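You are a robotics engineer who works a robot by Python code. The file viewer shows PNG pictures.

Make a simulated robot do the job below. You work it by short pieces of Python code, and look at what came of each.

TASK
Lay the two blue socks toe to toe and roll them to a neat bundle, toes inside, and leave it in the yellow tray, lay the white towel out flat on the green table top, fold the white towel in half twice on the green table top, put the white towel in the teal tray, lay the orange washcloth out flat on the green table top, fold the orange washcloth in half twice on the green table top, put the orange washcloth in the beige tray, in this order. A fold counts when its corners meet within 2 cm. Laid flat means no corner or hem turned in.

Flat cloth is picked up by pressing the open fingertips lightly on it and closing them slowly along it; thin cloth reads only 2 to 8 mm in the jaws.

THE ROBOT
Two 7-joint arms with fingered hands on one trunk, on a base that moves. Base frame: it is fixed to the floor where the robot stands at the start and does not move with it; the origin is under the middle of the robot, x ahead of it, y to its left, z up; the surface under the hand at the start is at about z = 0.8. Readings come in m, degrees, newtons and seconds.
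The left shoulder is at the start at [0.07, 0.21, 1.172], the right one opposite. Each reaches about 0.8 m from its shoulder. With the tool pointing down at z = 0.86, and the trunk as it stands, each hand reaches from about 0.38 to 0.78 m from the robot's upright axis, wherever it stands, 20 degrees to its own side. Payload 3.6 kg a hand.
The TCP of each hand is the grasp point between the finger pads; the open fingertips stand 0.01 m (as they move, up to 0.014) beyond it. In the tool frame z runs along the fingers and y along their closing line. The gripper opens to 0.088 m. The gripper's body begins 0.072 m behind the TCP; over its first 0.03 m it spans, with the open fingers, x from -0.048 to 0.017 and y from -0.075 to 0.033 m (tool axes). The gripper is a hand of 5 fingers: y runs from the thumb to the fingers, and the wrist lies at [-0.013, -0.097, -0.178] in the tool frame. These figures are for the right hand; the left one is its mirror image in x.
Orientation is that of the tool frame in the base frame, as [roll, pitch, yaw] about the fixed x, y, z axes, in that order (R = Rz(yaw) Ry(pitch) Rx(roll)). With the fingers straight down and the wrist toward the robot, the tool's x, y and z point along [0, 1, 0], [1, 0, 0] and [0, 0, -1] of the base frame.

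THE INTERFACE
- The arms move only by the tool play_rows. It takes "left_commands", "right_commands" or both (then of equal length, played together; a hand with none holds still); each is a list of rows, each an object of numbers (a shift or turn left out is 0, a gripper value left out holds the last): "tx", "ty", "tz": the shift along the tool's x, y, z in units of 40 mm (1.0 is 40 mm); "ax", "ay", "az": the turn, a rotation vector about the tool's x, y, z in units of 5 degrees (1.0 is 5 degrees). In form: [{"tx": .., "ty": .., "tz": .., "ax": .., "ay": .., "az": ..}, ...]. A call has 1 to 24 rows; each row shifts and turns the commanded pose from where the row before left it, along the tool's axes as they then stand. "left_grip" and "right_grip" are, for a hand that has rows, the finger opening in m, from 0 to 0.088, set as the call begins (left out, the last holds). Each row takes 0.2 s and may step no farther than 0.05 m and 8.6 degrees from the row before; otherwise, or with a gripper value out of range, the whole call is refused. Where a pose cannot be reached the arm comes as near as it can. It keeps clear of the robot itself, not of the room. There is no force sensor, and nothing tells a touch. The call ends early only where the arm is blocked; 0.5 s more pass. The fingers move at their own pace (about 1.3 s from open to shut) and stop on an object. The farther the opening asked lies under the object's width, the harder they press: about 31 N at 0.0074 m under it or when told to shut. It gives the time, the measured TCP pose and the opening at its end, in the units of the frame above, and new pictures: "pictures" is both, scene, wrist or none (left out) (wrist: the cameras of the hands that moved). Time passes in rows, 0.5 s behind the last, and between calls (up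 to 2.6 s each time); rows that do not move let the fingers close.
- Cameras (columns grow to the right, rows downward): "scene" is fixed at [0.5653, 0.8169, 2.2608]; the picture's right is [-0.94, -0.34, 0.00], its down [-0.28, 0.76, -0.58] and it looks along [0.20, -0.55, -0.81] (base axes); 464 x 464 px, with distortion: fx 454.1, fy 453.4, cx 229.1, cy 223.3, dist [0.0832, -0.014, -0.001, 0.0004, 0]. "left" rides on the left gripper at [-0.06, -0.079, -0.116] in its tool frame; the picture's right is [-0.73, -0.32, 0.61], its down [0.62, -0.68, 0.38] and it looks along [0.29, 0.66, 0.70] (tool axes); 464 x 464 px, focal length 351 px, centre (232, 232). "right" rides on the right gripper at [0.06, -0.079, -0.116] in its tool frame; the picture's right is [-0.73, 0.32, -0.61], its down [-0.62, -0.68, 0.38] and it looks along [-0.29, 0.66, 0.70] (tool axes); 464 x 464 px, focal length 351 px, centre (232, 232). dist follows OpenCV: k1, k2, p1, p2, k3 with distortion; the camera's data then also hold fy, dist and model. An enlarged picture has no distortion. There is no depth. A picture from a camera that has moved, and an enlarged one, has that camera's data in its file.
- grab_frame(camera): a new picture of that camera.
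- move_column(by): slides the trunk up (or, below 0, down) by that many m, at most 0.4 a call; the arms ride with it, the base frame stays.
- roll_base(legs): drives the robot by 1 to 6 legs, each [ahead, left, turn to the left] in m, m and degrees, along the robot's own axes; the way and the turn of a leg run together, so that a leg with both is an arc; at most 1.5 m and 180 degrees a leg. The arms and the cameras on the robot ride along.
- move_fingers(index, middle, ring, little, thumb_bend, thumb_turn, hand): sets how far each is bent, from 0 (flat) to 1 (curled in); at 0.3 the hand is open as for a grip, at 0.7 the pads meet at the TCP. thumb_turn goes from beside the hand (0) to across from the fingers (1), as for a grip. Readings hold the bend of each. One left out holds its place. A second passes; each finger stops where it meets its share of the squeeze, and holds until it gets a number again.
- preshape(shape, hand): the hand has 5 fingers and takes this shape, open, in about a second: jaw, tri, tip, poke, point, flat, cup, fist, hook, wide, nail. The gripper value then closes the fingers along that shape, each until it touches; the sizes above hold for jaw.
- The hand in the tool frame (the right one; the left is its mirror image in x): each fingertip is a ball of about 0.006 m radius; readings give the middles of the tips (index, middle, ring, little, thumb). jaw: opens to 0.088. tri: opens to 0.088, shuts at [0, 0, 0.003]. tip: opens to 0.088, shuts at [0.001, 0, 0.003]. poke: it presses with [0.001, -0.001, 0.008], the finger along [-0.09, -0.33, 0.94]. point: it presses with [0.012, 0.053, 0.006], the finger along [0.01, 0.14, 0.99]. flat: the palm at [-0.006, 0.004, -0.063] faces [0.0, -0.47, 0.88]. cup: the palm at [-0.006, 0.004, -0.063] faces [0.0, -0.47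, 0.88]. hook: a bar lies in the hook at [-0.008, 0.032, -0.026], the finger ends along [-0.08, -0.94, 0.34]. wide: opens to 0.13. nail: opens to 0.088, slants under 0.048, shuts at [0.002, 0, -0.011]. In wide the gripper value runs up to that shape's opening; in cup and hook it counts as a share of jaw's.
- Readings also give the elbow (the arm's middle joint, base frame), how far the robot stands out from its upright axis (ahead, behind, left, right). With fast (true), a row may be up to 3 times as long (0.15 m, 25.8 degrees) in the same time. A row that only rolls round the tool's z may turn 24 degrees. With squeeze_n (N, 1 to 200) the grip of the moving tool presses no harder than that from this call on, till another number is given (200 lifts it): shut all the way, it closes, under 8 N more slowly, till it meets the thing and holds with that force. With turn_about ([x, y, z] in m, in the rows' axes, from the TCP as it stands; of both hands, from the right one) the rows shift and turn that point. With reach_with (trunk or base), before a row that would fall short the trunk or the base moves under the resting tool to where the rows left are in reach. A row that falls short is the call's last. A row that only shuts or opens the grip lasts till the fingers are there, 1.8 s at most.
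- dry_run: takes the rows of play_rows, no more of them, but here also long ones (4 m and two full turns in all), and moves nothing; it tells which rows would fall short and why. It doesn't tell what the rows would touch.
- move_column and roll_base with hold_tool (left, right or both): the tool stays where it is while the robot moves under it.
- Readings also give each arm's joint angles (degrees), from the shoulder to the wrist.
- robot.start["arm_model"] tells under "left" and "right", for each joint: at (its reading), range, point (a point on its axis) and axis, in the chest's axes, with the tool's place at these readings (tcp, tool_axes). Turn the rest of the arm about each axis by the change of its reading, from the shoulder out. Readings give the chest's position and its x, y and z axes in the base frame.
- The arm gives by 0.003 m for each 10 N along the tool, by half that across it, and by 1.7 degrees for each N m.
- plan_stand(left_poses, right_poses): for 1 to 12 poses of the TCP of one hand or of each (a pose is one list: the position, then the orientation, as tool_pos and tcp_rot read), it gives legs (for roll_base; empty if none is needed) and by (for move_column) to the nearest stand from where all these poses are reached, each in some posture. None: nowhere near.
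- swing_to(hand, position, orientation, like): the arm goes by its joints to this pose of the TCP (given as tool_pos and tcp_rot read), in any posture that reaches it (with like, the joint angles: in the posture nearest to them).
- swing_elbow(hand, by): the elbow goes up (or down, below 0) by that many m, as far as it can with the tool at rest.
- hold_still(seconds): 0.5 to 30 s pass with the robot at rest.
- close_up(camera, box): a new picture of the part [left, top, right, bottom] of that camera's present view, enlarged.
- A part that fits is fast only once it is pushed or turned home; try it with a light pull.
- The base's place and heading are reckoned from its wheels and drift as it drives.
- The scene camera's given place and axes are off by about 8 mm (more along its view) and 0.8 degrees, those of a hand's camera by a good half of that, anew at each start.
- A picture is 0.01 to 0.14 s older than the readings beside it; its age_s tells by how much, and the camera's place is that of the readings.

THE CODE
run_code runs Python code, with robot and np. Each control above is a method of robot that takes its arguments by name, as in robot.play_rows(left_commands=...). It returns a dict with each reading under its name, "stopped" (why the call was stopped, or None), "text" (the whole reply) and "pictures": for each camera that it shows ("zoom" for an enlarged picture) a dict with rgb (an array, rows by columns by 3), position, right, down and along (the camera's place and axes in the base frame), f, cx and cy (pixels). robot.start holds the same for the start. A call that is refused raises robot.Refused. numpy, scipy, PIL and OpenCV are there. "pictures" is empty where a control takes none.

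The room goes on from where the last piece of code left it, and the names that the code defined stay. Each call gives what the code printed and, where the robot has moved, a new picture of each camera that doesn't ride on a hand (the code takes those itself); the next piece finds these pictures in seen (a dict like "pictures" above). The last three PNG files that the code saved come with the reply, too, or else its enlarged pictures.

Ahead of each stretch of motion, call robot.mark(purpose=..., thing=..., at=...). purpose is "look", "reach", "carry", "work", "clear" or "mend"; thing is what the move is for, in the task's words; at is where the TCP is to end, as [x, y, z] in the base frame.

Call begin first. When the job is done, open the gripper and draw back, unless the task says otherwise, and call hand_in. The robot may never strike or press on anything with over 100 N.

Request:
begin()

```text
The code runs in /workdir/runs/start0.
time: 0.0
left_tool_pos: [0.5836, 0.0111, 1.2253]
left_tcp_rot: [-179.9, -0.1, 89.9]
left_width: 0.0878
left_shape: jaw
left_bend: [0.3, 0.3, 0.3, 0.3, 0.3, 0.97]
left_fingertips: [[-0.0049, 0.0484, 0.0022], [0.0093, 0.0501, 0.0036], [0.0229, 0.0501, -0.0002], [0.0355, 0.048, -0.0151], [0.0008, -0.0499, 0.0014]]
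left_joint angles: [124.3, 14.8, -98.1, 74.8, 89.7, -80.8, 60.2]
left_elbow: [0.3247, 0.2612, 1.3389]
right_tool_pos: [0.3338, -0.4023, 1.0764]
right_tcp_rot: [-179.9, -0.1, 90.0]
right_width: 0.0875
right_shape: jaw
right_bend: [0.3, 0.3, 0.3, 0.3, 0.3, 0.97]
right_fingertips: [[0.0052, 0.0489, 0.0019], [-0.0092, 0.0497, 0.0036], [-0.0226, 0.0498, 0.0007], [-0.0363, 0.0479, -0.0159], [-0.0004, -0.0491, 0.0007]]
right_joint angles: [-62.6, 66.7, 89.7, 136.8, 85.8, -80.9, 23.8]
right_elbow: [-0.0122, -0.5036, 1.131]
trunk travel left (down, up): [-0.708, 0.232]
robot x, y, heading: [0.0033, -0.0004, 0.0]
stands out: [0.649, 0.267, 0.328, 0.567]
chest position: [0.0016, -0.0021, 1.1731]
chest axes: [[1.0, 0.0, -0.002], [0.0, 1.0, 0.0014], [0.002, -0.0014, 1.0]]
at 0 s; pictures: scene
```

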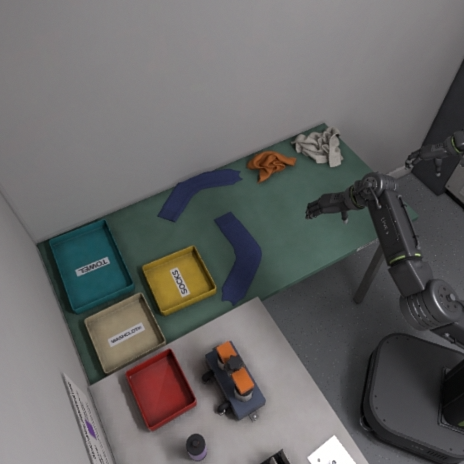

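```python
import numpy as np, json
from PIL import Image, ImageDraw
s=robot.start
print(s.keys())
print({k:(v if k!='rgb' else v.shape) for k,v in s['pictures']['scene'].items()})
print(s['arm_model'])
z1=robot.close_up(camera='scene',box=[130,150,290,310])
z2=robot.close_up(camera='scene',box=[235,105,355,225])
z3=robot.close_up(camera='scene',box=[30,200,230,400])
print({k:(v if k!='rgb' else v.shape) for k,v in z1['pictures']['zoom'].items()})
```

```text
dict_keys(['stopped', 'text', 'time', 'left_tool_pos', 'left_tcp_rot', 'left_width', 'left_shape', 'left_bend', 'left_fingertips', 'left_joint angles', 'left_elbow', 'right_tool_pos', 'right_tcp_rot', 'right_width', 'right_shape', 'right_bend', 'right_fingertips', 'right_joint angles', 'right_elbow', 'trunk travel left (down, up)', 'robot x, y, heading', 'stands out', 'chest position', 'chest axes', 'pictures', 'arm_model'])
{'position': array([0.5653, 0.8169, 2.2608]), 'right': array([-0.9397, -0.3419,  0.    ]), 'down': array([-0.2775,  0.7626, -0.5843]), 'along': array([ 0.1998, -0.5491, -0.8115]), 'f': 454.1, 'cx': 229.1, 'cy': 223.3, 'fy': 453.4, 'dist': array([ 0.0832, -0.014 , -0.001 ,  0.0004,  0.    ]), 'model': 'radial', 'age_s': 0.022, 'rgb': (464, 464, 3)}
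{'left': {'at': [124.29, 14.78, -98.05, 74.76, 89.72, -80.83, 60.21], 'range': [[-66.0, 170.0], [-23.0, 147.0], [-147.0, 147.0], [2.0, 144.0], [-164.0, 164.0], [-81.0, 81.0], [-172.0, 172.0]], 'point': [[0.0677, 0.144, 0.0001], [0.0677, 0.212, 0.0], [0.1411, 0.2355, 0.0502], [0.3208, 0.2626, 0.1683], [0.3864, 0.1973, 0.1993], [0.4829, 0.0277, 0.2332], [0.5161, 0.0276, 0.1894]], 'axis': [[0.0, -1.0, 0.0014], [-0.5649, 0.0012, 0.8251], [-0.7978, -0.2559, -0.5459], [0.5299, 0.1342, -0.8374], [-0.4872, 0.8564, -0.171], [-0.6915, -0.4979, -0.5233], [-0.6041, 0.0015, 0.7969]], 'slides': [False, False, False, False, False, False, False], 'tcp': [0.5803, 0.0148, 0.0557], 'tool_axes': [[-0.0001, 1.0, -0.0019], [1.0, 0.0001, 0.0029], [0.0029, -0.0019, -1.0]]}, 'right': {'at': [-62.62, 66.72, 89.67, 136.77, 85.85, -80.91, 23.78], 'range': [[-66.0, 170.0], [-23.0, 147.0], [-147.0, 147.0], [2.0, 144.0], [-164.0, 164.0], [-81.0, 81.0], [-172.0, 172.0]], 'point': [[0.0677, -0.1407, 0.0005], [0.0677, -0.2086, 0.0006], [0.0354, -0.2932, -0.0161], [-0.0161, -0.502, -0.0428], [0.0703, -0.4915, 0.0016], [0.2318, -0.4124, 0.0846], [0.265, -0.4125, 0.0408]], 'axis': [[0.0, -1.0, 0.0014], [-0.4616, 0.0013, 0.8871], [-0.3506, -0.9188, -0.1811], [-0.4568, -0.001, 0.8896], [0.8154, 0.3991, 0.4192], [0.3215, -0.9146, 0.2454], [0.6041, -0.0015, -0.7969]], 'slides': [False, False, False, False, False, False, False], 'tcp': [0.3292, -0.4002, -0.093], 'tool_axes': [[-0.0001, 1.0, -0.0019], [1.0, 0.0001, 0.0029], [0.0029, -0.0019, -1.0]]}}
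{'position': array([0.5653, 0.8169, 2.2608]), 'right': array([-0.9397, -0.3419,  0.    ]), 'down': array([-0.2775,  0.7626, -0.5843]), 'along': array([ 0.1998, -0.5491, -0.8115]), 'f': 1318.5, 'cx': 287.0, 'cy': 212.6, 'age_s': 0.022, 'rgb': (464, 464, 3)}
at 0 s; pictures: 002_zoom.png, 003_zoom.png, 004_zoom.png
```

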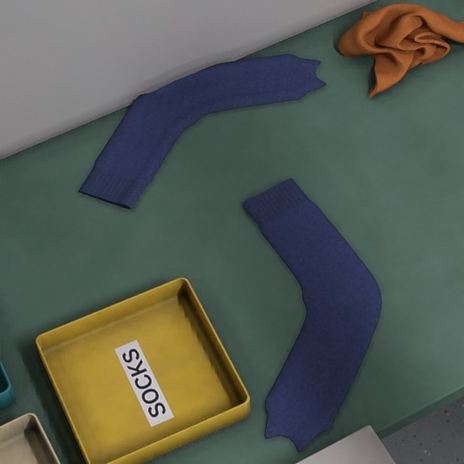

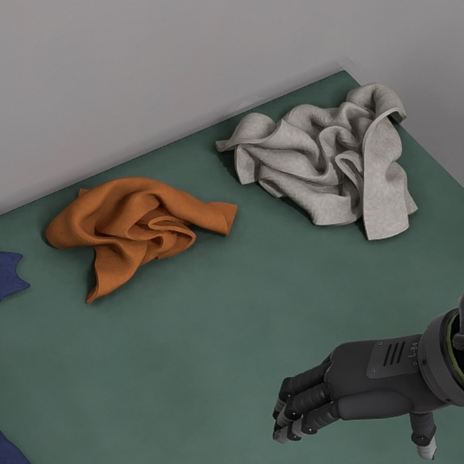

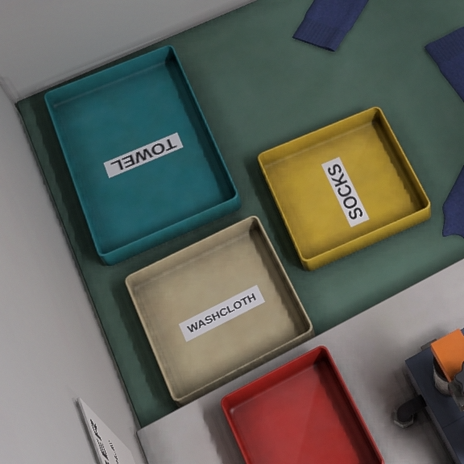

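```python
import cv2
from scipy.spatial.transform import Rotation as Rot
def proj(p,P):
    P=np.atleast_2d(np.array(P,float))-p['position']
    x=P@p['right'];y=P@p['down'];z=P@p['along']
    x=x/z;y=y/z
    if p.get('dist') is not None:
        k1,k2,p1,p2,k3=p['dist'];r2=x*x+y*y
        d=1+k1*r2+k2*r2**2+k3*r2**3
        x,y=x*d+2*p1*x*y+p2*(r2+2*x*x), y*d+p1*(r2+2*y*y)+2*p2*x*y
    return np.stack([p['f']*x+p['cx'],p.get('fy',p['f'])*y+p['cy']],1)
def ray(p,u,v):
    if p.get('dist') is not None:
        K=np.array([[p['f'],0,p['cx']],[0,p.get('fy',p['f']),p['cy']],[0,0,1]])
        x,y=cv2.undistortPoints(np.array([[[u,v]]],float),K,np.array(p['dist']))[0,0]
    else:
        x=(u-p['cx'])/p['f'];y=(v-p['cy'])/p['f']
    d=x*p['right']+y*p['down']+p['along']
    return d/np.linalg.norm(d)
def onz(p,u,v,z):
    d=ray(p,u,v);return p['position']+d*(z-p['position'][2])/d[2]
def topview(p,x0,x1,y0,y1,z,res=0.002,grid=0.1,name=None):
    # picture: right=+x, up=+y
    xs=np.arange(x0,x1,res);ys=np.arange(y1,y0,-res)
    X,Y=np.meshgrid(xs,ys)
    P=np.stack([X.ravel(),Y.ravel(),np.full(X.size,z)],1)
    uv=proj(p,P)
    beh=((P-p['position'])@p['along'])<=0.01
    uv[beh]=-100
    uv=uv.reshape(X.shape+(2,)).astype(np.float32)
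    raw=cv2.remap(np.ascontiguousarray(p['rgb']),uv[...,0],uv[...,1],cv2.INTER_CUBIC)
    if name is None: return raw
    im=Image.fromarray(raw);d=ImageDraw.Draw(im,'RGBA')
    for gx in np.arange(np.ceil(x0/grid-1e-6)*grid,x1,grid):
        u=(gx-x0)/res;d.line([u,0,u,im.size[1]],fill=(255,255,255,60));d.text((u+2,2),'%.2f'%gx,fill=(255,255,0))
    for gy in np.arange(np.ceil(y0/grid-1e-6)*grid,y1,grid):
        v=(y1-gy)/res;d.line([0,v,im.size[0],v],fill=(255,255,255,60));d.text((2,v+2),'%.2f'%gy,fill=(255,255,0))
    im.save(name);return raw
sc=s['pictures']['scene']
topview(sc,-0.4,1.8,-1.2,0.8,0.8,res=0.0022,name='top.png');
```

```text
at 0 s; pictures: top.png
```

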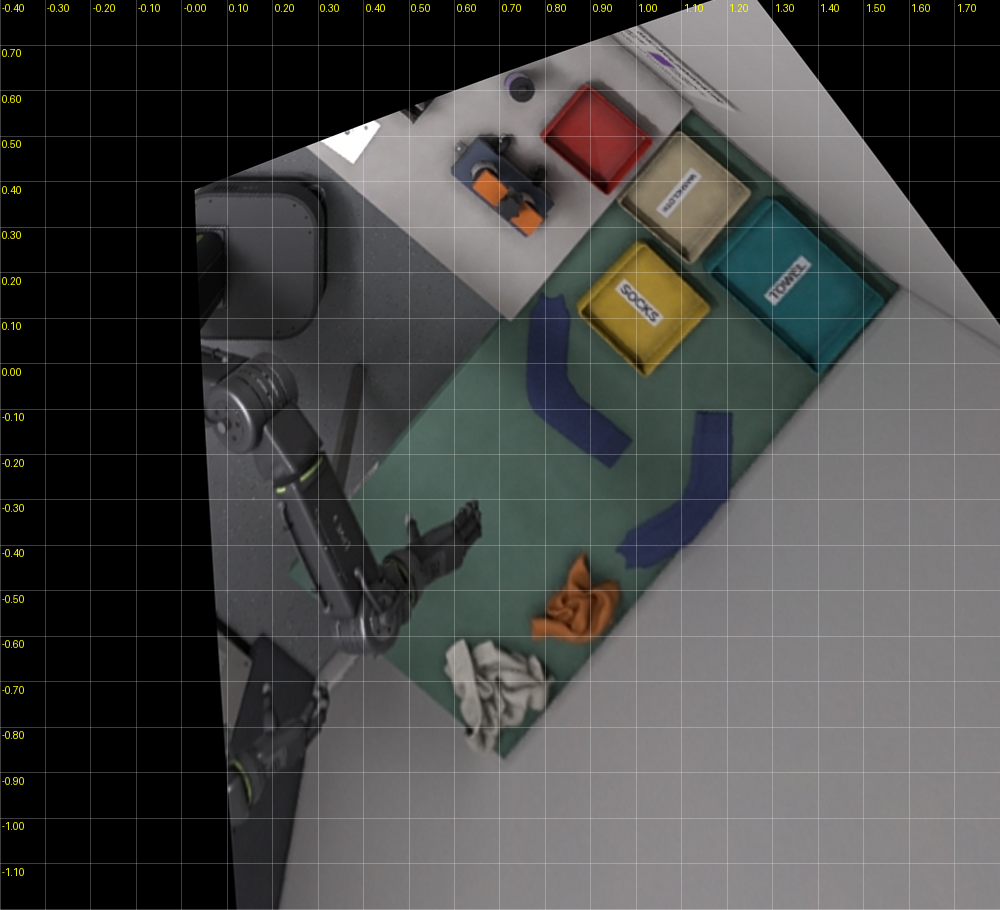

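```python
L0=robot.grab_frame(camera='left')['pictures']['left']
R0=robot.grab_frame(camera='right')['pictures']['right']
Image.fromarray(L0['rgb']).resize((928,928),Image.BICUBIC).save('L0.png')
Image.fromarray(R0['rgb']).resize((928,928),Image.BICUBIC).save('R0.png')
Image.fromarray(sc['rgb']).resize((1160,1160),Image.BICUBIC).save('S0.png')
print({k:(v if k!='rgb' else v.shape) for k,v in L0.items()})
print({k:(v if k!='rgb' else v.shape) for k,v in R0.items()})
```

```text
{'position': array([ 0.5071, -0.0488,  1.3408]), 'right': array([-0.3228, -0.7251, -0.6082]), 'down': array([-0.6825,  0.6235, -0.3812]), 'along': array([ 0.6557,  0.2921, -0.6963]), 'f': 350.9, 'cx': 232.0, 'cy': 232.0, 'age_s': 0.034, 'rgb': (464, 464, 3)}
{'position': array([ 0.2553, -0.3434,  1.1931]), 'right': array([ 0.3233, -0.726 ,  0.6069]), 'down': array([-0.6814, -0.6236, -0.3831]), 'along': array([ 0.6567, -0.2897, -0.6964]), 'f': 350.9, 'cx': 232.0, 'cy': 232.0, 'age_s': 0.028, 'rgb': (464, 464, 3)}
at 0 s; pictures: L0.png, R0.png, S0.png
```

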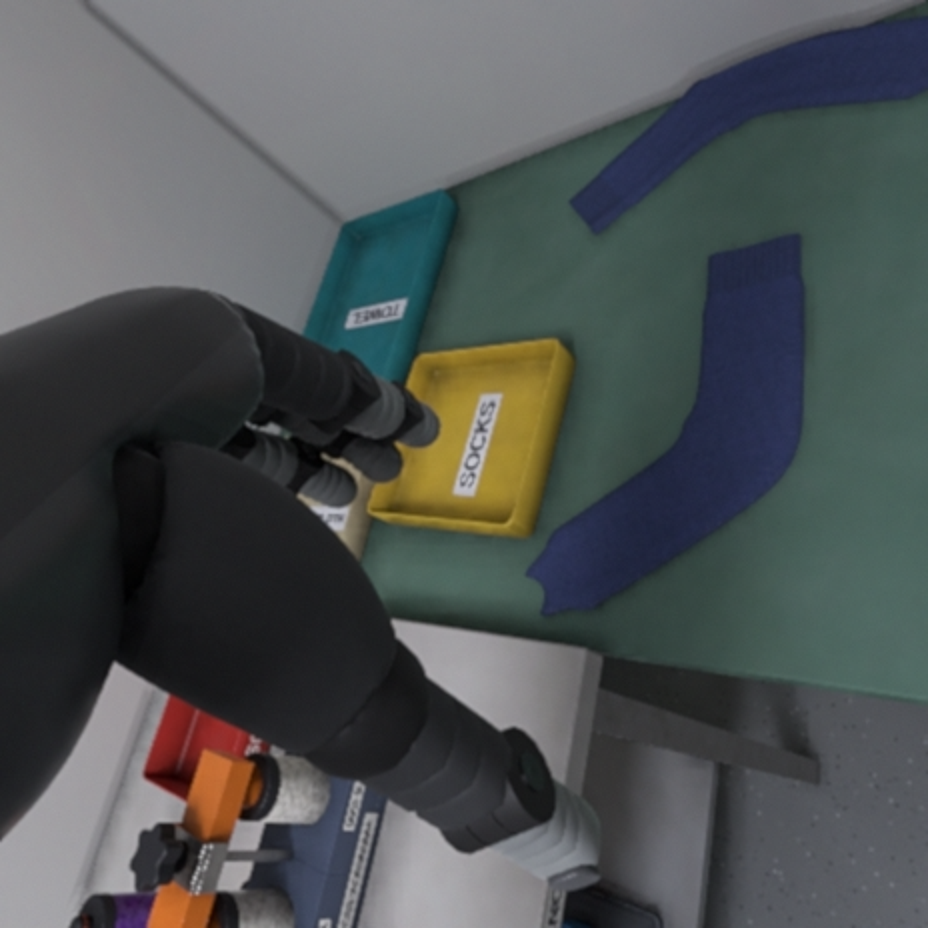

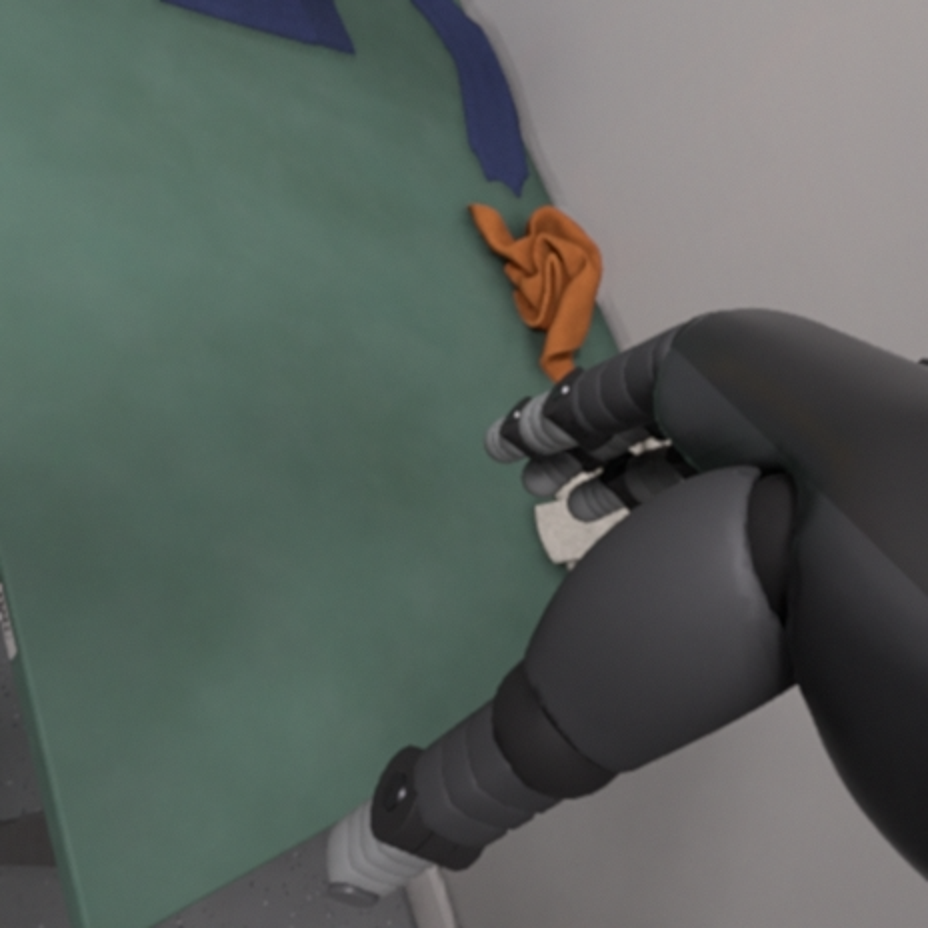

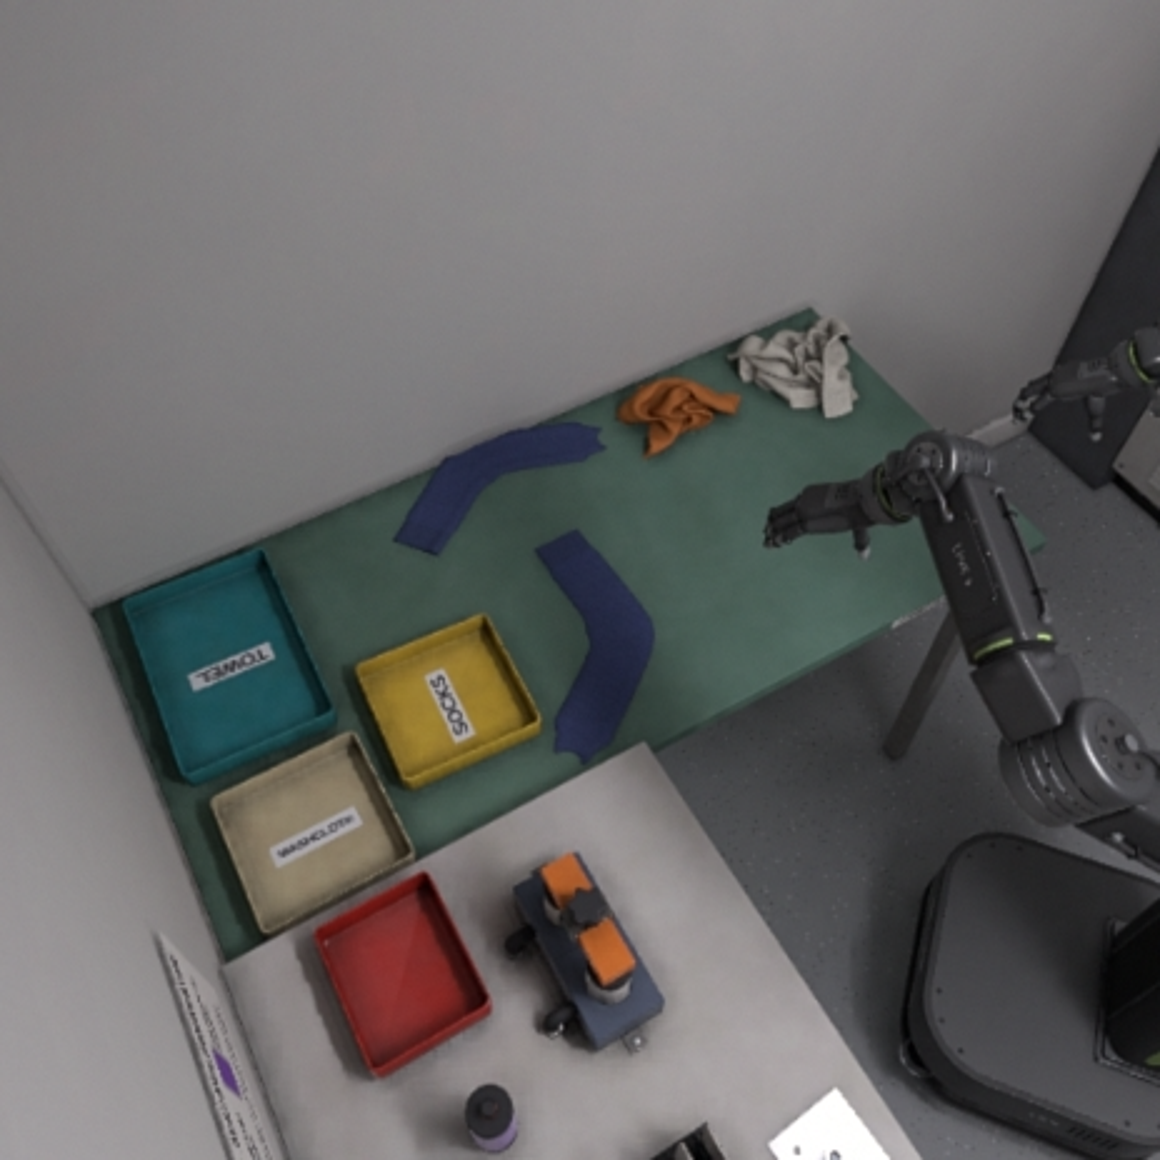

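```python
Z1=z1['pictures']['zoom'];Z2=z2['pictures']['zoom'];Z3=z3['pictures']['zoom']
def tri(obs):
    A=np.zeros((3,3));b=np.zeros(3);rs=[]
    for p,u,v in obs:
        d=ray(p,u,v);M=np.eye(3)-np.outer(d,d);A+=M;b+=M@p['position'];rs.append((M,p['position']))
    X=np.linalg.solve(A,b)
    return X.round(4),[round(float(np.linalg.norm(M@(X-o))),4) for M,o in rs]
h=lambda u,v:(u/2-.25,v/2-.25)
print(tri([(L0,*h(710,255)),(Z1,243,204)]))
print(tri([(L0,*h(800,235)),(Z1,291,178)]))
print(tri([(L0,*h(800,235)),(R0,*h(354,53))]))
print(tri([(R0,*h(354,53)),(Z1,291,178)]))
print(tri([(L0,*h(570,202)),(Z1,80,190)]))
print(tri([(L0,*h(596,234)),(Z1,132,208)]))
print(tri([(L0,*h(527,573)),(Z1,265,437)]))
print(tri([(L0,*h(542,614)),(Z1,299,451)]))
print(tri([(R0,*h(520,197)),(Z1,326,84)]))
print(tri([(R0,*h(470,206)),(Z2,87,303)]))
print('gray corner',tri([(L0,*h(588,648)),(Z1,369,425)]))
print('yellow',tri([(L0,*h(558,340)),(Z1,185,279)]))
print('teal',tri([(L0,*h(444,191)),(Z3,170,46)]))
print(robot.plan_stand.__doc__)
```

```text
(array([ 0.9768, -0.1407,  0.8384]), [0.0018, 0.0018])
(array([ 0.9293, -0.1999,  0.8395]), [0.001, 0.001])
(array([ 0.964 , -0.2108,  0.7948]), [0.0019, 0.0019])
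(array([ 0.935 , -0.2171,  0.8122]), [0.0031, 0.0031])
(array([ 1.1931, -0.0897,  0.8291]), [0.0016, 0.0016])
(array([ 1.1139, -0.0849,  0.8336]), [0.0002, 0.0002])
(array([0.8358, 0.1604, 0.822 ]), [0.0053, 0.0053])
(array([0.7918, 0.1642, 0.8232]), [0.006, 0.006])
(array([ 0.9534, -0.4162,  0.8109]), [0.0124, 0.0124])
(array([ 0.8791, -0.3897,  0.8175]), [0.002, 0.002])
gray corner (array([0.7204, 0.1248, 0.8674]), [0.007, 0.007])
yellow (array([0.9969, 0.0098, 0.8639]), [0.0029, 0.0029])
teal (array([1.3633, 0.0145, 0.855 ]), [0.0019, 0.0019])
None
at 0 s; pictures: none, as the robot has not moved
```

```python
import time
za=robot.close_up(camera='scene',box=[304,284,464,444])['pictures']['zoom']
zb=robot.close_up(camera='scene',box=[294,110,464,280])['pictures']['zoom']
zc=robot.close_up(camera='scene',box=[295,180,372,257])['pictures']['zoom']
```

```text
at 0 s; pictures: 007_zoom.png, 008_zoom.png, 009_zoom.png
```

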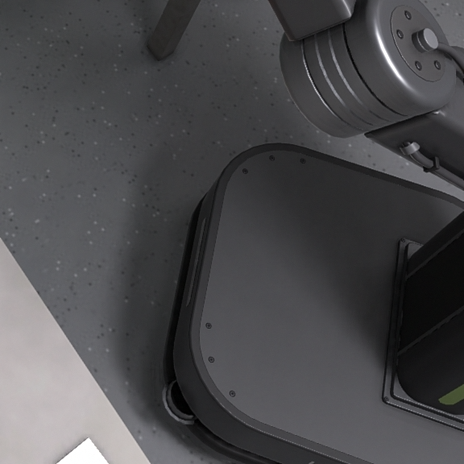

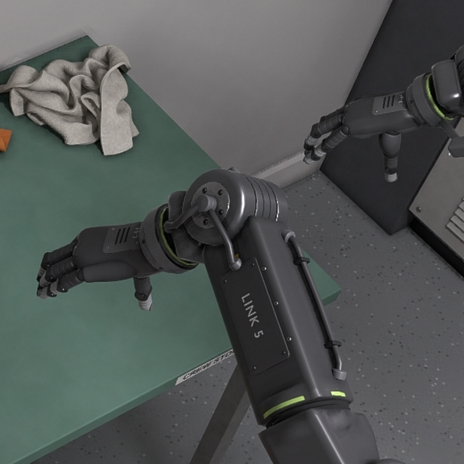

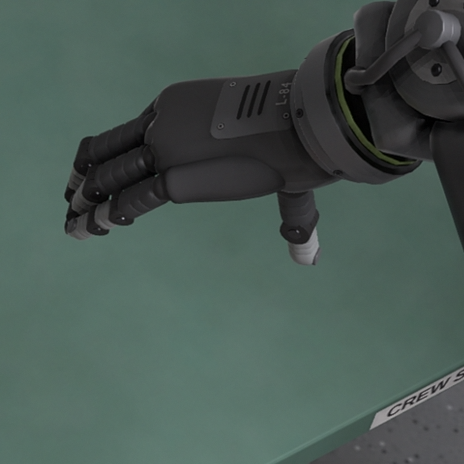

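```python
def RR(rpy): return Rot.from_euler('xyz',rpy,degrees=True).as_matrix()
def tips(r,hand):
    return np.array(r[hand+'_tool_pos'])+np.array(r[hand+'_fingertips'])@RR(r[hand+'_tcp_rot']).T
def overlay(p,pts,name,sc_=2,rad=0.006):
    im=Image.fromarray(p['rgb']).resize((int(464*sc_),)*2,Image.BICUBIC);d=ImageDraw.Draw(im)
    for P,(u,v) in zip(pts,proj(p,pts)):
        r=rad*p['f']/((P-p['position'])@p['along'])*sc_
        r=abs(r);u=(u+.5)*sc_;v=(v+.5)*sc_
        d.ellipse([u-r,v-r,u+r,v+r],outline=(255,0,0))
    im.save(name)
overlay(zc,tips(s,'left'),'o1.png')
overlay(zb,np.r_[tips(s,'left'),tips(s,'right')],'o2.png')
overlay(L0,tips(s,'left'),'o3.png')
U=np.array([np.cos(np.radians(-40)),np.sin(np.radians(-40)),0]);V=np.array([-U[1],U[0],0])
uv=lambda P:np.array([P@U,P@V,P[2]]).round(3)
print('leg foot',uv(onz(za,158,55,0)))
for z in (0.2,0.25,0.3):
    print(z,[onz(za,u,v,z).round(3)[:2] for u,v in [(270,143),(400,178),(215,190),(193,330),(230,420),(300,450),(402,240),(385,400)]])
print('green corners',uv(onz(zb,87,35,0.8)),uv(onz(zb,341,290,0.8)))
print('gray',uv(onz(sc,258,297,0.84)),uv(onz(sc,367,463,0.84)),uv(onz(sc,90,386,0.84)))
print('gray L0',uv(onz(L0,*h(588,648),0.84)),uv(onz(L0,*h(545,920),0.84)),uv(onz(L0,*h(395,620),0.84)))
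print('green L0',uv(onz(L0,*h(605,657),0.8)),uv(onz(L0,*h(927,698),0.8)),'R0',uv(onz(R0,*h(0,545),0.8)),uv(onz(R0,*h(92,925),0.8)),uv(onz(R0,*h(150,925),0.8)),uv(onz(R0,*h(490,705),0.8)))
print('leg L0',uv(onz(L0,*h(818,770),0.0)))
```

```text
leg foot [ 0.516 -0.16   0.   ]
0.2 [array([ 0.117, -0.249]), array([-0.086, -0.26 ]), array([ 0.188, -0.139]), array([0.183, 0.088]), array([0.111, 0.195]), array([0.011, 0.201]), array([-0.098, -0.158]), array([-0.095,  0.091])]
0.25 [array([ 0.128, -0.223]), array([-0.07 , -0.234]), array([ 0.197, -0.116]), array([0.192, 0.105]), array([0.122, 0.21 ]), array([0.025, 0.216]), array([-0.082, -0.135]), array([-0.079,  0.108])]
0.3 [array([ 0.139, -0.197]), array([-0.054, -0.208]), array([ 0.206, -0.093]), array([0.202, 0.123]), array([0.133, 0.225]), array([0.038, 0.231]), array([-0.066, -0.111]), array([-0.063,  0.126])]
green corners [ 1.098 -0.211  0.8  ] [ 0.473 -0.203  0.8  ]
gray [0.473 0.548 0.84 ] [-0.097  0.556  0.84 ] [0.478 1.146 0.84 ]
gray L0 [0.482 0.578 0.84 ] [0.291 0.577 0.84 ] [0.481 0.796 0.84 ]
green L0 [0.481 0.584 0.8  ] [0.487 0.357 0.8  ] R0 [0.486 0.013 0.8  ] [ 0.488 -0.166  0.8  ] [ 0.51  -0.178  0.8  ] [ 0.745 -0.161  0.8  ]
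leg L0 [0.446 0.607 0.   ]
at 0 s; pictures: o1.png, o2.png, o3.png
```

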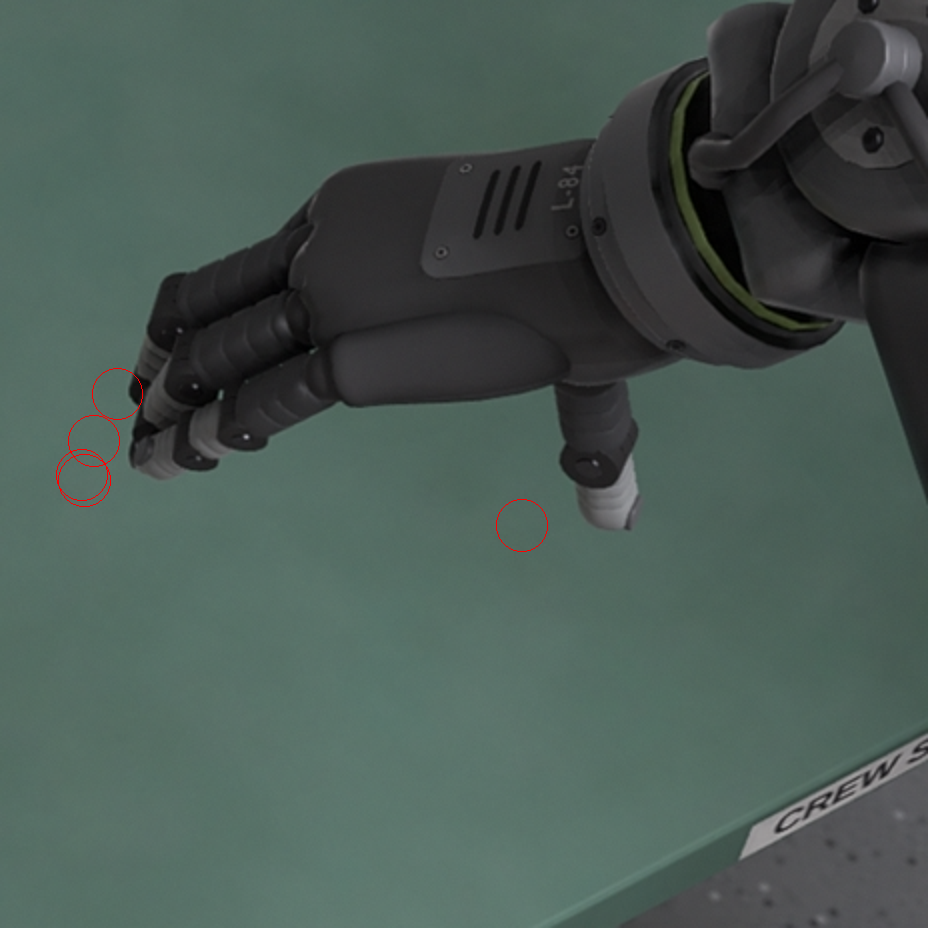

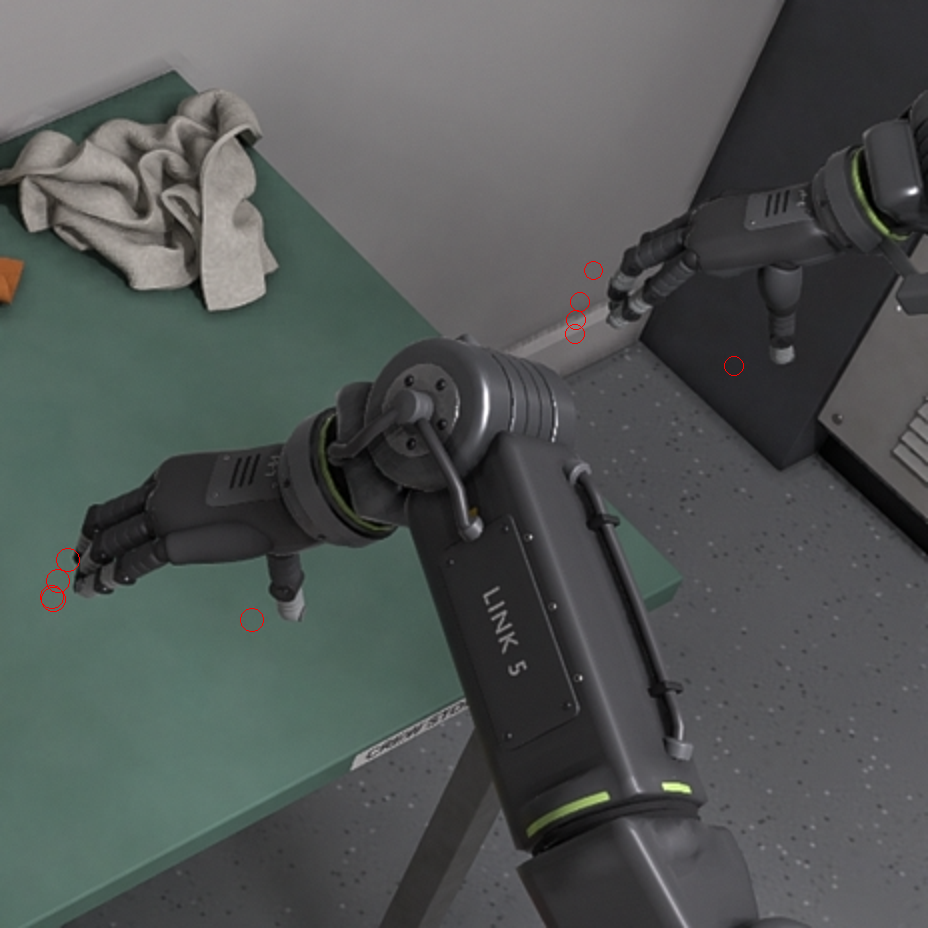

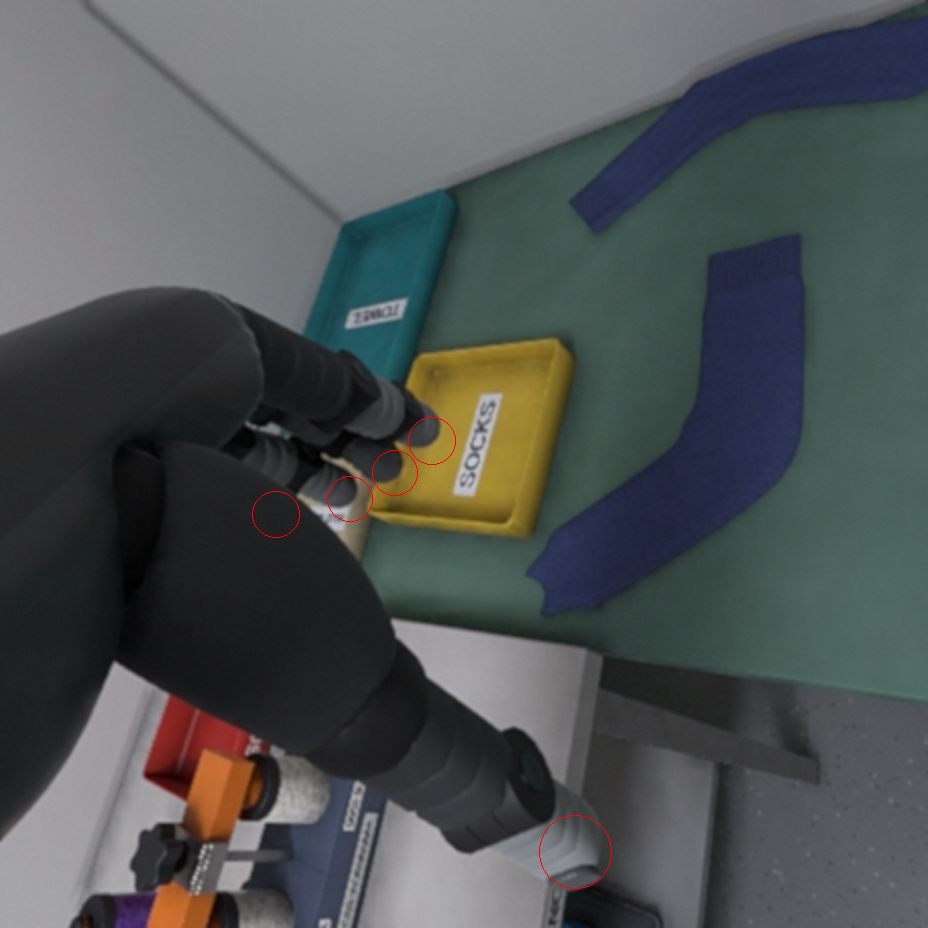

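```python
from scipy.optimize import least_squares
import copy
# ---------- camera calibration (bundle adjustment) ----------
CAL={'scene':np.zeros(6),'left':np.zeros(6),'right':np.zeros(6)}
STAND={0:np.zeros(3)}; cur_stand=0; ZT=0.80
def corr(p,cam,c=None,st=None):
    # returns the picture with corrected pose, in the odometry frame of stand st (scene) / its own stand (hands)
    c=CAL[cam] if c is None else c
    q=dict(p);M=np.stack([p['right'],p['down'],p['along']],1)
    u_,_,vt=np.linalg.svd(M);M=u_@vt
    pos=p['position']+M@c[:3];M=M@Rot.from_rotvec(c[3:]).as_matrix()
    if cam=='scene':
        st=STAND[cur_stand] if st is None else st   # world = Rz(st2)*odo + st01
        Rz=Rot.from_euler('z',st[2]).as_matrix()
        pos=Rz.T@(pos-np.r_[st[:2],0]);M=Rz.T@M
    q['position']=pos;q['right'],q['down'],q['along']=M.T
    return q
OBS=[]   # (cam,pic,stand,key or 3D point,u,v,sigma_px)
ONT={}   # key -> height above the table (or None)
def add(cam,p,key,u,v,sig=1.5,st=None): OBS.append((cam,{k:w for k,w in p.items() if k!='rgb'},cur_stand if st is None else st,key,u,v,sig))
PTS={}
def solve(zprior=(0.8,0.02),verbose=True):
    global ZT
    keys=sorted({o[3] for o in OBS if isinstance(o[3],str)});sts=[k for k in STAND if k!=0]
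    for k in keys:
        if k not in PTS:
            o=[o for o in OBS if isinstance(o[3],str) and o[3]==k][0];PTS[k]=onz(corr(o[1],o[0]),o[4],o[5],ZT+(ONT.get(k) or 0))
    x0=np.r_[CAL['scene'],CAL['left'],CAL['right'],ZT,np.ravel([STAND[k] for k in sts]),np.ravel([PTS[k] for k in keys])]
    def un(x):
        C={'scene':x[:6],'left':x[6:12],'right':x[12:18]};S={0:np.zeros(3)}
        for i,k in enumerate(sts):S[k]=x[19+3*i:22+3*i]
        o=19+3*len(sts);return C,x[18],S,{k:x[o+3*i:o+3*i+3] for i,k in enumerate(keys)}
    def f(x):
        C,zt,S,P=un(x);r=[]
        for cam,p,st,key,u,v,sig in OBS:
            q=corr(p,cam,C[cam],S[st])
            if isinstance(key,str): X=Rot.from_euler('z',-S[st][2]).apply(P[key]-np.r_[S[st][:2],0])
            else: X=key
            r+=list((proj(q,X)[0]-[u,v])/sig)
        r+=list(C['scene']/[.006,.006,.012,.01,.01,.01])
        for c in('left','right'): r+=list(C[c]/[.003,.003,.005,.006,.006,.006])
        r.append((zt-zprior[0])/zprior[1])
        for k in sts:r+=list(S[k]/[.02,.02,.02])
        for k in keys:
            if ONT.get(k) is not None:r.append((P[k][2]-zt-ONT[k])/0.002)
        return np.array(r)
    res=least_squares(f,x0,loss='soft_l1',f_scale=2,x_scale=0.01)
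    C,ZT,S,P=un(res.x);CAL.update(C);STAND.update(S);PTS.update(P)
    if verbose:
        cov=np.linalg.inv(res.jac.T@res.jac)
        print('ZT',round(ZT,4),'+-',round(np.sqrt(cov[18,18]),4));print({k:v.round(4) for k,v in CAL.items()},{k:v.round(4) for k,v in STAND.items()})
        e=res.fun[:2*len(OBS)].reshape(-1,2);print('big',[(i,OBS[i][0],OBS[i][3] if isinstance(OBS[i][3],str) else 'tip',e[i].round(1)) for i in range(len(OBS)) if np.abs(e[i]).max()>2],'rms',np.sqrt((e**2).mean()).round(2))
for k,ob in {'Ac1':[('left',L0,*h(710,255)),('scene',Z1,243,204)],'Ac2':[('left',L0,*h(800,235)),('scene',Z1,291,178),('right',R0,*h(354,53))],
 'Bc1':[('left',L0,*h(570,202)),('scene',Z1,80,190)],'Bc2':[('left',L0,*h(596,234)),('scene',Z1,132,208)],
 'At1':[('left',L0,*h(527,573)),('scene',Z1,265,437)],'At2':[('left',L0,*h(542,614)),('scene',Z1,299,451)],
 'Bt1':[('right',R0,*h(520,197)),('scene',Z1,326,84)]}.items():
    ONT[k]=0.002
    for c,p,u,v in ob:add(c,p,k,u,v,1.5 if c=='scene' else 1.0)
for k,ob in {'w1':[('right',R0,*h(470,206)),('scene',Z2,87,303)],'gray':[('left',L0,*h(588,648)),('scene',Z1,369,425)],'yel':[('left',L0,*h(558,340)),('scene',Z1,185,279)],'teal':[('left',L0,*h(444,191)),('scene',Z3,170,46)]}.items():
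    for c,p,u,v in ob:add(c,p,k,u,v,2)
tl=tips(s,'left');tr=tips(s,'right')
add('scene',zc,tl[4],*h(607,505),4);add('scene',zb,tr[4],*h(782,353),2);add('scene',zb,tr[0],*h(616,319),3)
add('left',L0,tl[4],*h(565,852),5);add('right',R0,tr[4],*h(362,868),5)
solve()
print({k:uv(v) for k,v in PTS.items()})
# ---------- arm model ----------
AM=s['arm_model']
def fk(hand,q,full=False):
    m=AM[hand];R=np.eye(3);t=np.zeros(3);pts=[];axs=[]
    for i in range(7):
        a=np.array(m['axis'][i]);a=a/np.linalg.norm(a);p=np.array(m['point'][i])
        pts.append(R@p+t);axs.append(R@a)
        Ri=Rot.from_rotvec(a*np.radians(q[i]-m['at'][i])).as_matrix()
        t=t+R@(p-Ri@p);R=R@Ri
    P=R@np.array(m['tcp'])+t;T=R@np.array(m['tool_axes']).T
    return (P,T,np.array(pts),np.array(axs)) if full else (P,T)
def ik(hand,P,T,q0,iters=60,center=0.05):
    lo,hi=np.array(AM[hand]['range']).T;q=np.array(q0,float)
    for it in range(iters):
        p,t,pts,axs=fk(hand,q,True)
        e=np.r_[P-p,0.2*Rot.from_matrix(T@t.T).as_rotvec()]
        J=np.r_[np.cross(axs,p-pts).T,0.2*axs.T]
        n=(q-(lo+hi)/2)/((hi-lo)/2);g=-center*n**7*3 if it<iters-10 else 0*n
        W=np.ones(7)
        for _ in range(3):
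            Jw=J*W;Ji=Jw.T@np.linalg.inv(Jw@Jw.T+1e-4*np.eye(6))
            dq=Ji@e+(np.eye(7)-Ji@Jw)@(g*W)
            bad=((q>=hi-.01)&(dq>0))|((q<=lo+.01)&(dq<0))
            if not bad.any():break
            W[bad]=0
        dq=dq*min(1,0.3/max(1e-9,np.abs(dq).max()))
        q=np.clip(q+np.degrees(dq),lo,hi)
    p,t,pts,_=fk(hand,q,True)
    return q,np.linalg.norm(P-p),np.degrees(np.linalg.norm(Rot.from_matrix(T@t.T).as_rotvec())),pts
def Rz(a): return Rot.from_euler('z',a,degrees=True).as_matrix()
RD=np.array([[0,1,0],[1,0,0],[0,0,-1.]]).T
def ori(yaw,pitch=0,roll=0):
    # yaw: heading of the thumb->fingers line; pitch>0: the wrist goes forward over the tips; roll>0: wrist leans to the right
    return Rz(yaw)@Rot.from_euler('x',roll,degrees=True).as_matrix()@Rot.from_euler('y',pitch,degrees=True).as_matrix()@RD
def W(u,v,z): return u*U+v*V+np.array([0,0,z])
def O(yaw,pitch=0,roll=0): return ori(yaw-40,pitch,roll)
Q0={'left':[30,30,-40,70,30,-30,0],'right':[30,30,40,70,-30,-30,0]}
def test(hand,P,T,base,cz=1.173,q0=None):
    Rb=Rz(base[2]-40);c=W(base[0],base[1],cz)
    q,ep,er,pts=ik(hand,Rb.T@(P-c),Rb.T@T,Q0[hand] if q0 is None else q0)
    return q.round(0),round(ep,3),round(er,1),uv(c+Rb@pts[3])
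print(test('left',W(.6,.3,.81),O(0),(0.1,0.1,0)));print(test('right',W(.6,-.1,.81),O(0),(0.1,0.1,0)))
```

```text
ZT 0.7982 +- 0.0053
{'scene': array([-0.0007,  0.0027,  0.0054, -0.0019, -0.0135, -0.0003]), 'left': array([0.0015, 0.0006, 0.0011, 0.0001, 0.0015, 0.0026]), 'right': array([-0.0013, -0.0025,  0.0048,  0.0024, -0.0027,  0.0027])} {0: array([0., 0., 0.])}
big [(13, 'right', 'Bt1', array([-3.5, -0.2])), (14, 'scene', 'Bt1', array([ 0.1, -9.4]))] rms 1.41
{'Ac1': array([0.868, 0.534, 0.801]), 'Ac2': array([0.87 , 0.455, 0.8  ]), 'At1': array([0.547, 0.676, 0.8  ]), 'At2': array([0.51, 0.65, 0.8 ]), 'Bc1': array([0.999, 0.717, 0.8  ]), 'Bc2': array([0.936, 0.669, 0.801]), 'Bt1': array([1.021, 0.311, 0.8  ]), 'gray': array([0.48 , 0.572, 0.845]), 'teal': array([1.061, 0.91 , 0.832]), 'w1': array([0.943, 0.285, 0.801]), 'yel': array([0.777, 0.666, 0.837])}
(array([ 28.,  46., -48., 112.,  22., -71.,  52.]), np.float64(0.0), np.float64(0.0), array([0.293, 0.516, 0.979]))
(array([  8., -15.,  12., 112.,  -7., -81., -16.]), np.float64(0.0), np.float64(0.0), array([ 0.241, -0.037,  0.883]))
at 0 s; pictures: none, as the robot has not moved
```

```python
o=list(OBS[14]);o[4],o[5]=320,61;OBS[14]=tuple(o);solve()
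def tv(pics,u0,u1,v0,v1,z=None,res=0.001,name='tv.png',grid=0.05,marks=None,gamma=0.75):
    # table view: up=+u, left=+v ; pics: list of corrected pictures, later ones paint over
    z=ZT+0.002 if z is None else z
    us=np.arange(u1,u0,-res);vs=np.arange(v1,v0,-res)
    Vv,Uu=np.meshgrid(vs,us);P=Uu.ravel()[:,None]*U+Vv.ravel()[:,None]*V+[0,0,z]
    out=np.zeros(Uu.shape+(3,),np.uint8)
    for p in pics:
        q=proj(p,P);ok=(((P-p['position'])@p['along'])>0.01)&(q>0).all(1)&(q<463).all(1)
        q=q.reshape(Uu.shape+(2,)).astype(np.float32)
        im=cv2.remap(np.ascontiguousarray(p['rgb']),q[...,0],q[...,1],cv2.INTER_CUBIC);ok=ok.reshape(Uu.shape);out[ok]=im[ok]
    if name:
        im=Image.fromarray((255*(out/255.)**gamma).astype(np.uint8));d=ImageDraw.Draw(im,'RGBA')
        for g in np.arange(np.ceil(u0/grid-1e-6)*grid,u1,grid):
            y=(u1-g)/res;d.line([0,y,im.size[0],y],fill=(255,255,255,45));d.text((2,y+1),'%.2f'%g,fill=(255,255,0))
        for g in np.arange(np.ceil(v0/grid-1e-6)*grid,v1,grid):
            x=(v1-g)/res;d.line([x,0,x,im.size[1]],fill=(255,255,255,45));d.text((x+2,1),'%.2f'%g,fill=(255,255,0))
        for m in (marks or []):
            x=(v1-m[1])/res;y=(u1-m[0])/res;d.ellipse([x-3,y-3,x+3,y+3],outline=(255,0,0))
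        im.save(name)
    return out
def zoom_at(P,size,cam='scene',ref=None):
    # enlarged scene picture around the 3D point P, size in px of the scene picture
    u,v=proj(corr(sc,'scene'),P)[0];a=size/2
    u=min(max(u,a),464-a);v=min(max(v,a),464-a)
    return robot.close_up(camera='scene',box=[int(round(u-a)),int(round(v-a)),int(round(u-a))+int(size),int(round(v-a))+int(size)])['pictures']['zoom']
C=lambda p:corr(p,'scene')
tv([C(sc),C(Z3),C(Z1),C(Z2)],0.2,1.2,-0.3,1.2,res=0.00125,grid=0.1);
```

```text
ZT 0.7985 +- 0.0053
{'scene': array([-0.0005, -0.0001,  0.0069, -0.0043, -0.0135, -0.0015]), 'left': array([ 0.0014,  0.0005,  0.0011, -0.0019,  0.0012,  0.0018]), 'right': array([-0.0013, -0.0029,  0.0036,  0.0016,  0.0011,  0.0028])} {0: array([0., 0., 0.])}
big [] rms 0.31
at 0 s; pictures: tv.png
```

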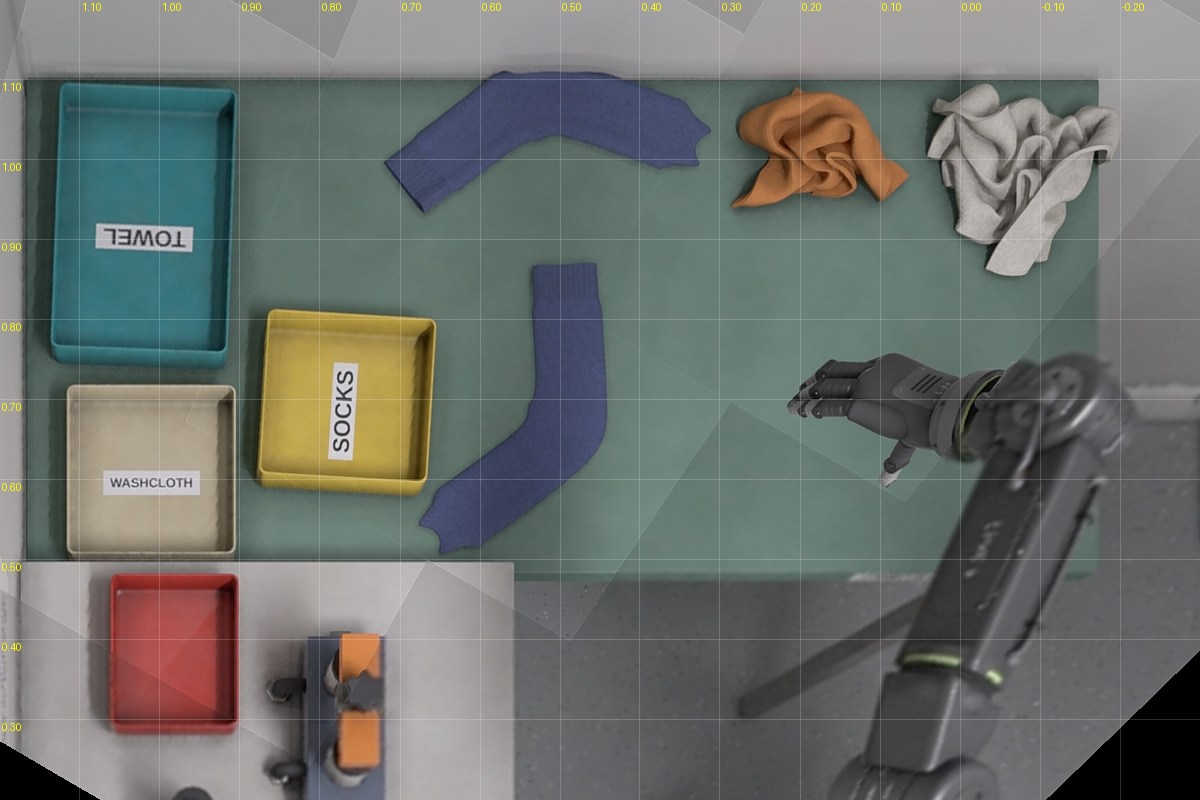

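```python
def rng(hand,u,v,yaw,base,cz,z=0.82):
    ok=[]
    for sgn in (1,-1):
        q=None
        for p in range(0,sgn*91,sgn*10):
            q,ep,er,el=test(hand,W(u,v,z),O(yaw,p),base,cz,q)
            if ep<0.002 and er<1: ok.append(p)
    return (min(ok),max(ok)) if ok else None
for base in [(0.33,0.22,15),(0.25,0.22,15),(0.2,0.22,15)]:
  for cz in (1.173,1.27):
    print(base,cz)
    print(' L1',[rng('right',u,v,y,base,cz) for u,v,y in [(0.68,0.08,35),(0.77,0.14,35),(0.85,0.2,60),(0.857,0.3,87),(0.863,0.41,87)]])
    print(' L2',[rng('right',u,v,y,base,cz) for u,v,y in [(0.66,0.03,50),(0.73,0.11,50),(0.795,0.19,76),(0.775,0.29,102),(0.75,0.395,102)]])
    print(' pick',[rng(hh,u,v,y,base,cz,0.81) for hh,u,v,y in [('right',0.85,0.495,0),('right',0.85,0.495,30),('right',1.02,0.35,76),('right',1.02,0.35,45),('left',0.98,0.675,38),('left',0.98,0.675,10)]])
```

```text
(0.33, 0.22, 15) 1.173
 L1 [(-90, 90), (-90, 70), (-90, 60), (-70, 60), (-70, 30)]
 L2 [(-80, 90), (-90, 80), (-80, 70), (-70, 70), (-80, 50)]
 pick [(-50, 10), (-70, 20), None, (-60, 0), (-50, -10), None]
(0.33, 0.22, 15) 1.27
 L1 [(-80, 90), (-80, 70), (-70, 60), (-50, 50), (-40, 20)]
 L2 [(-70, 90), (-80, 80), (-70, 70), (-60, 70), (-60, 50)]
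 pick [None, (-50, 0), None, None, None, None]
(0.25, 0.22, 15) 1.173
 L1 [(-90, 80), (-90, 60), (-80, 50), (-50, 30), (-40, 0)]
 L2 [(-80, 80), (-90, 70), (-80, 60), (-60, 70), (-60, 50)]
 pick [None, (-60, 0), None, None, None, None]
(0.25, 0.22, 15) 1.27
 L1 [(-80, 80), (-80, 60), (-60, 40), (-20, 10), None]
 L2 [(-70, 80), (-70, 70), (-60, 60), (-40, 60), (-40, 30)]
 pick [None, None, None, None, None, None]
(0.2, 0.22, 15) 1.173
 L1 [(-90, 70), (-90, 60), (-70, 30), (-30, 10), None]
 L2 [(-80, 70), (-90, 70), (-70, 60), (-50, 60), (-50, 30)]
 pick [None, (-50, -50), None, None, None, None]
(0.2, 0.22, 15) 1.27
 L1 [(-80, 70), (-80, 50), (-50, 20), None, None]
 L2 [(-70, 80), (-70, 60), (-50, 40), (-20, 40), (-10, 10)]
 pick [None, None, None, None, None, None]
at 0 s; pictures: none, as the robot has not moved
```

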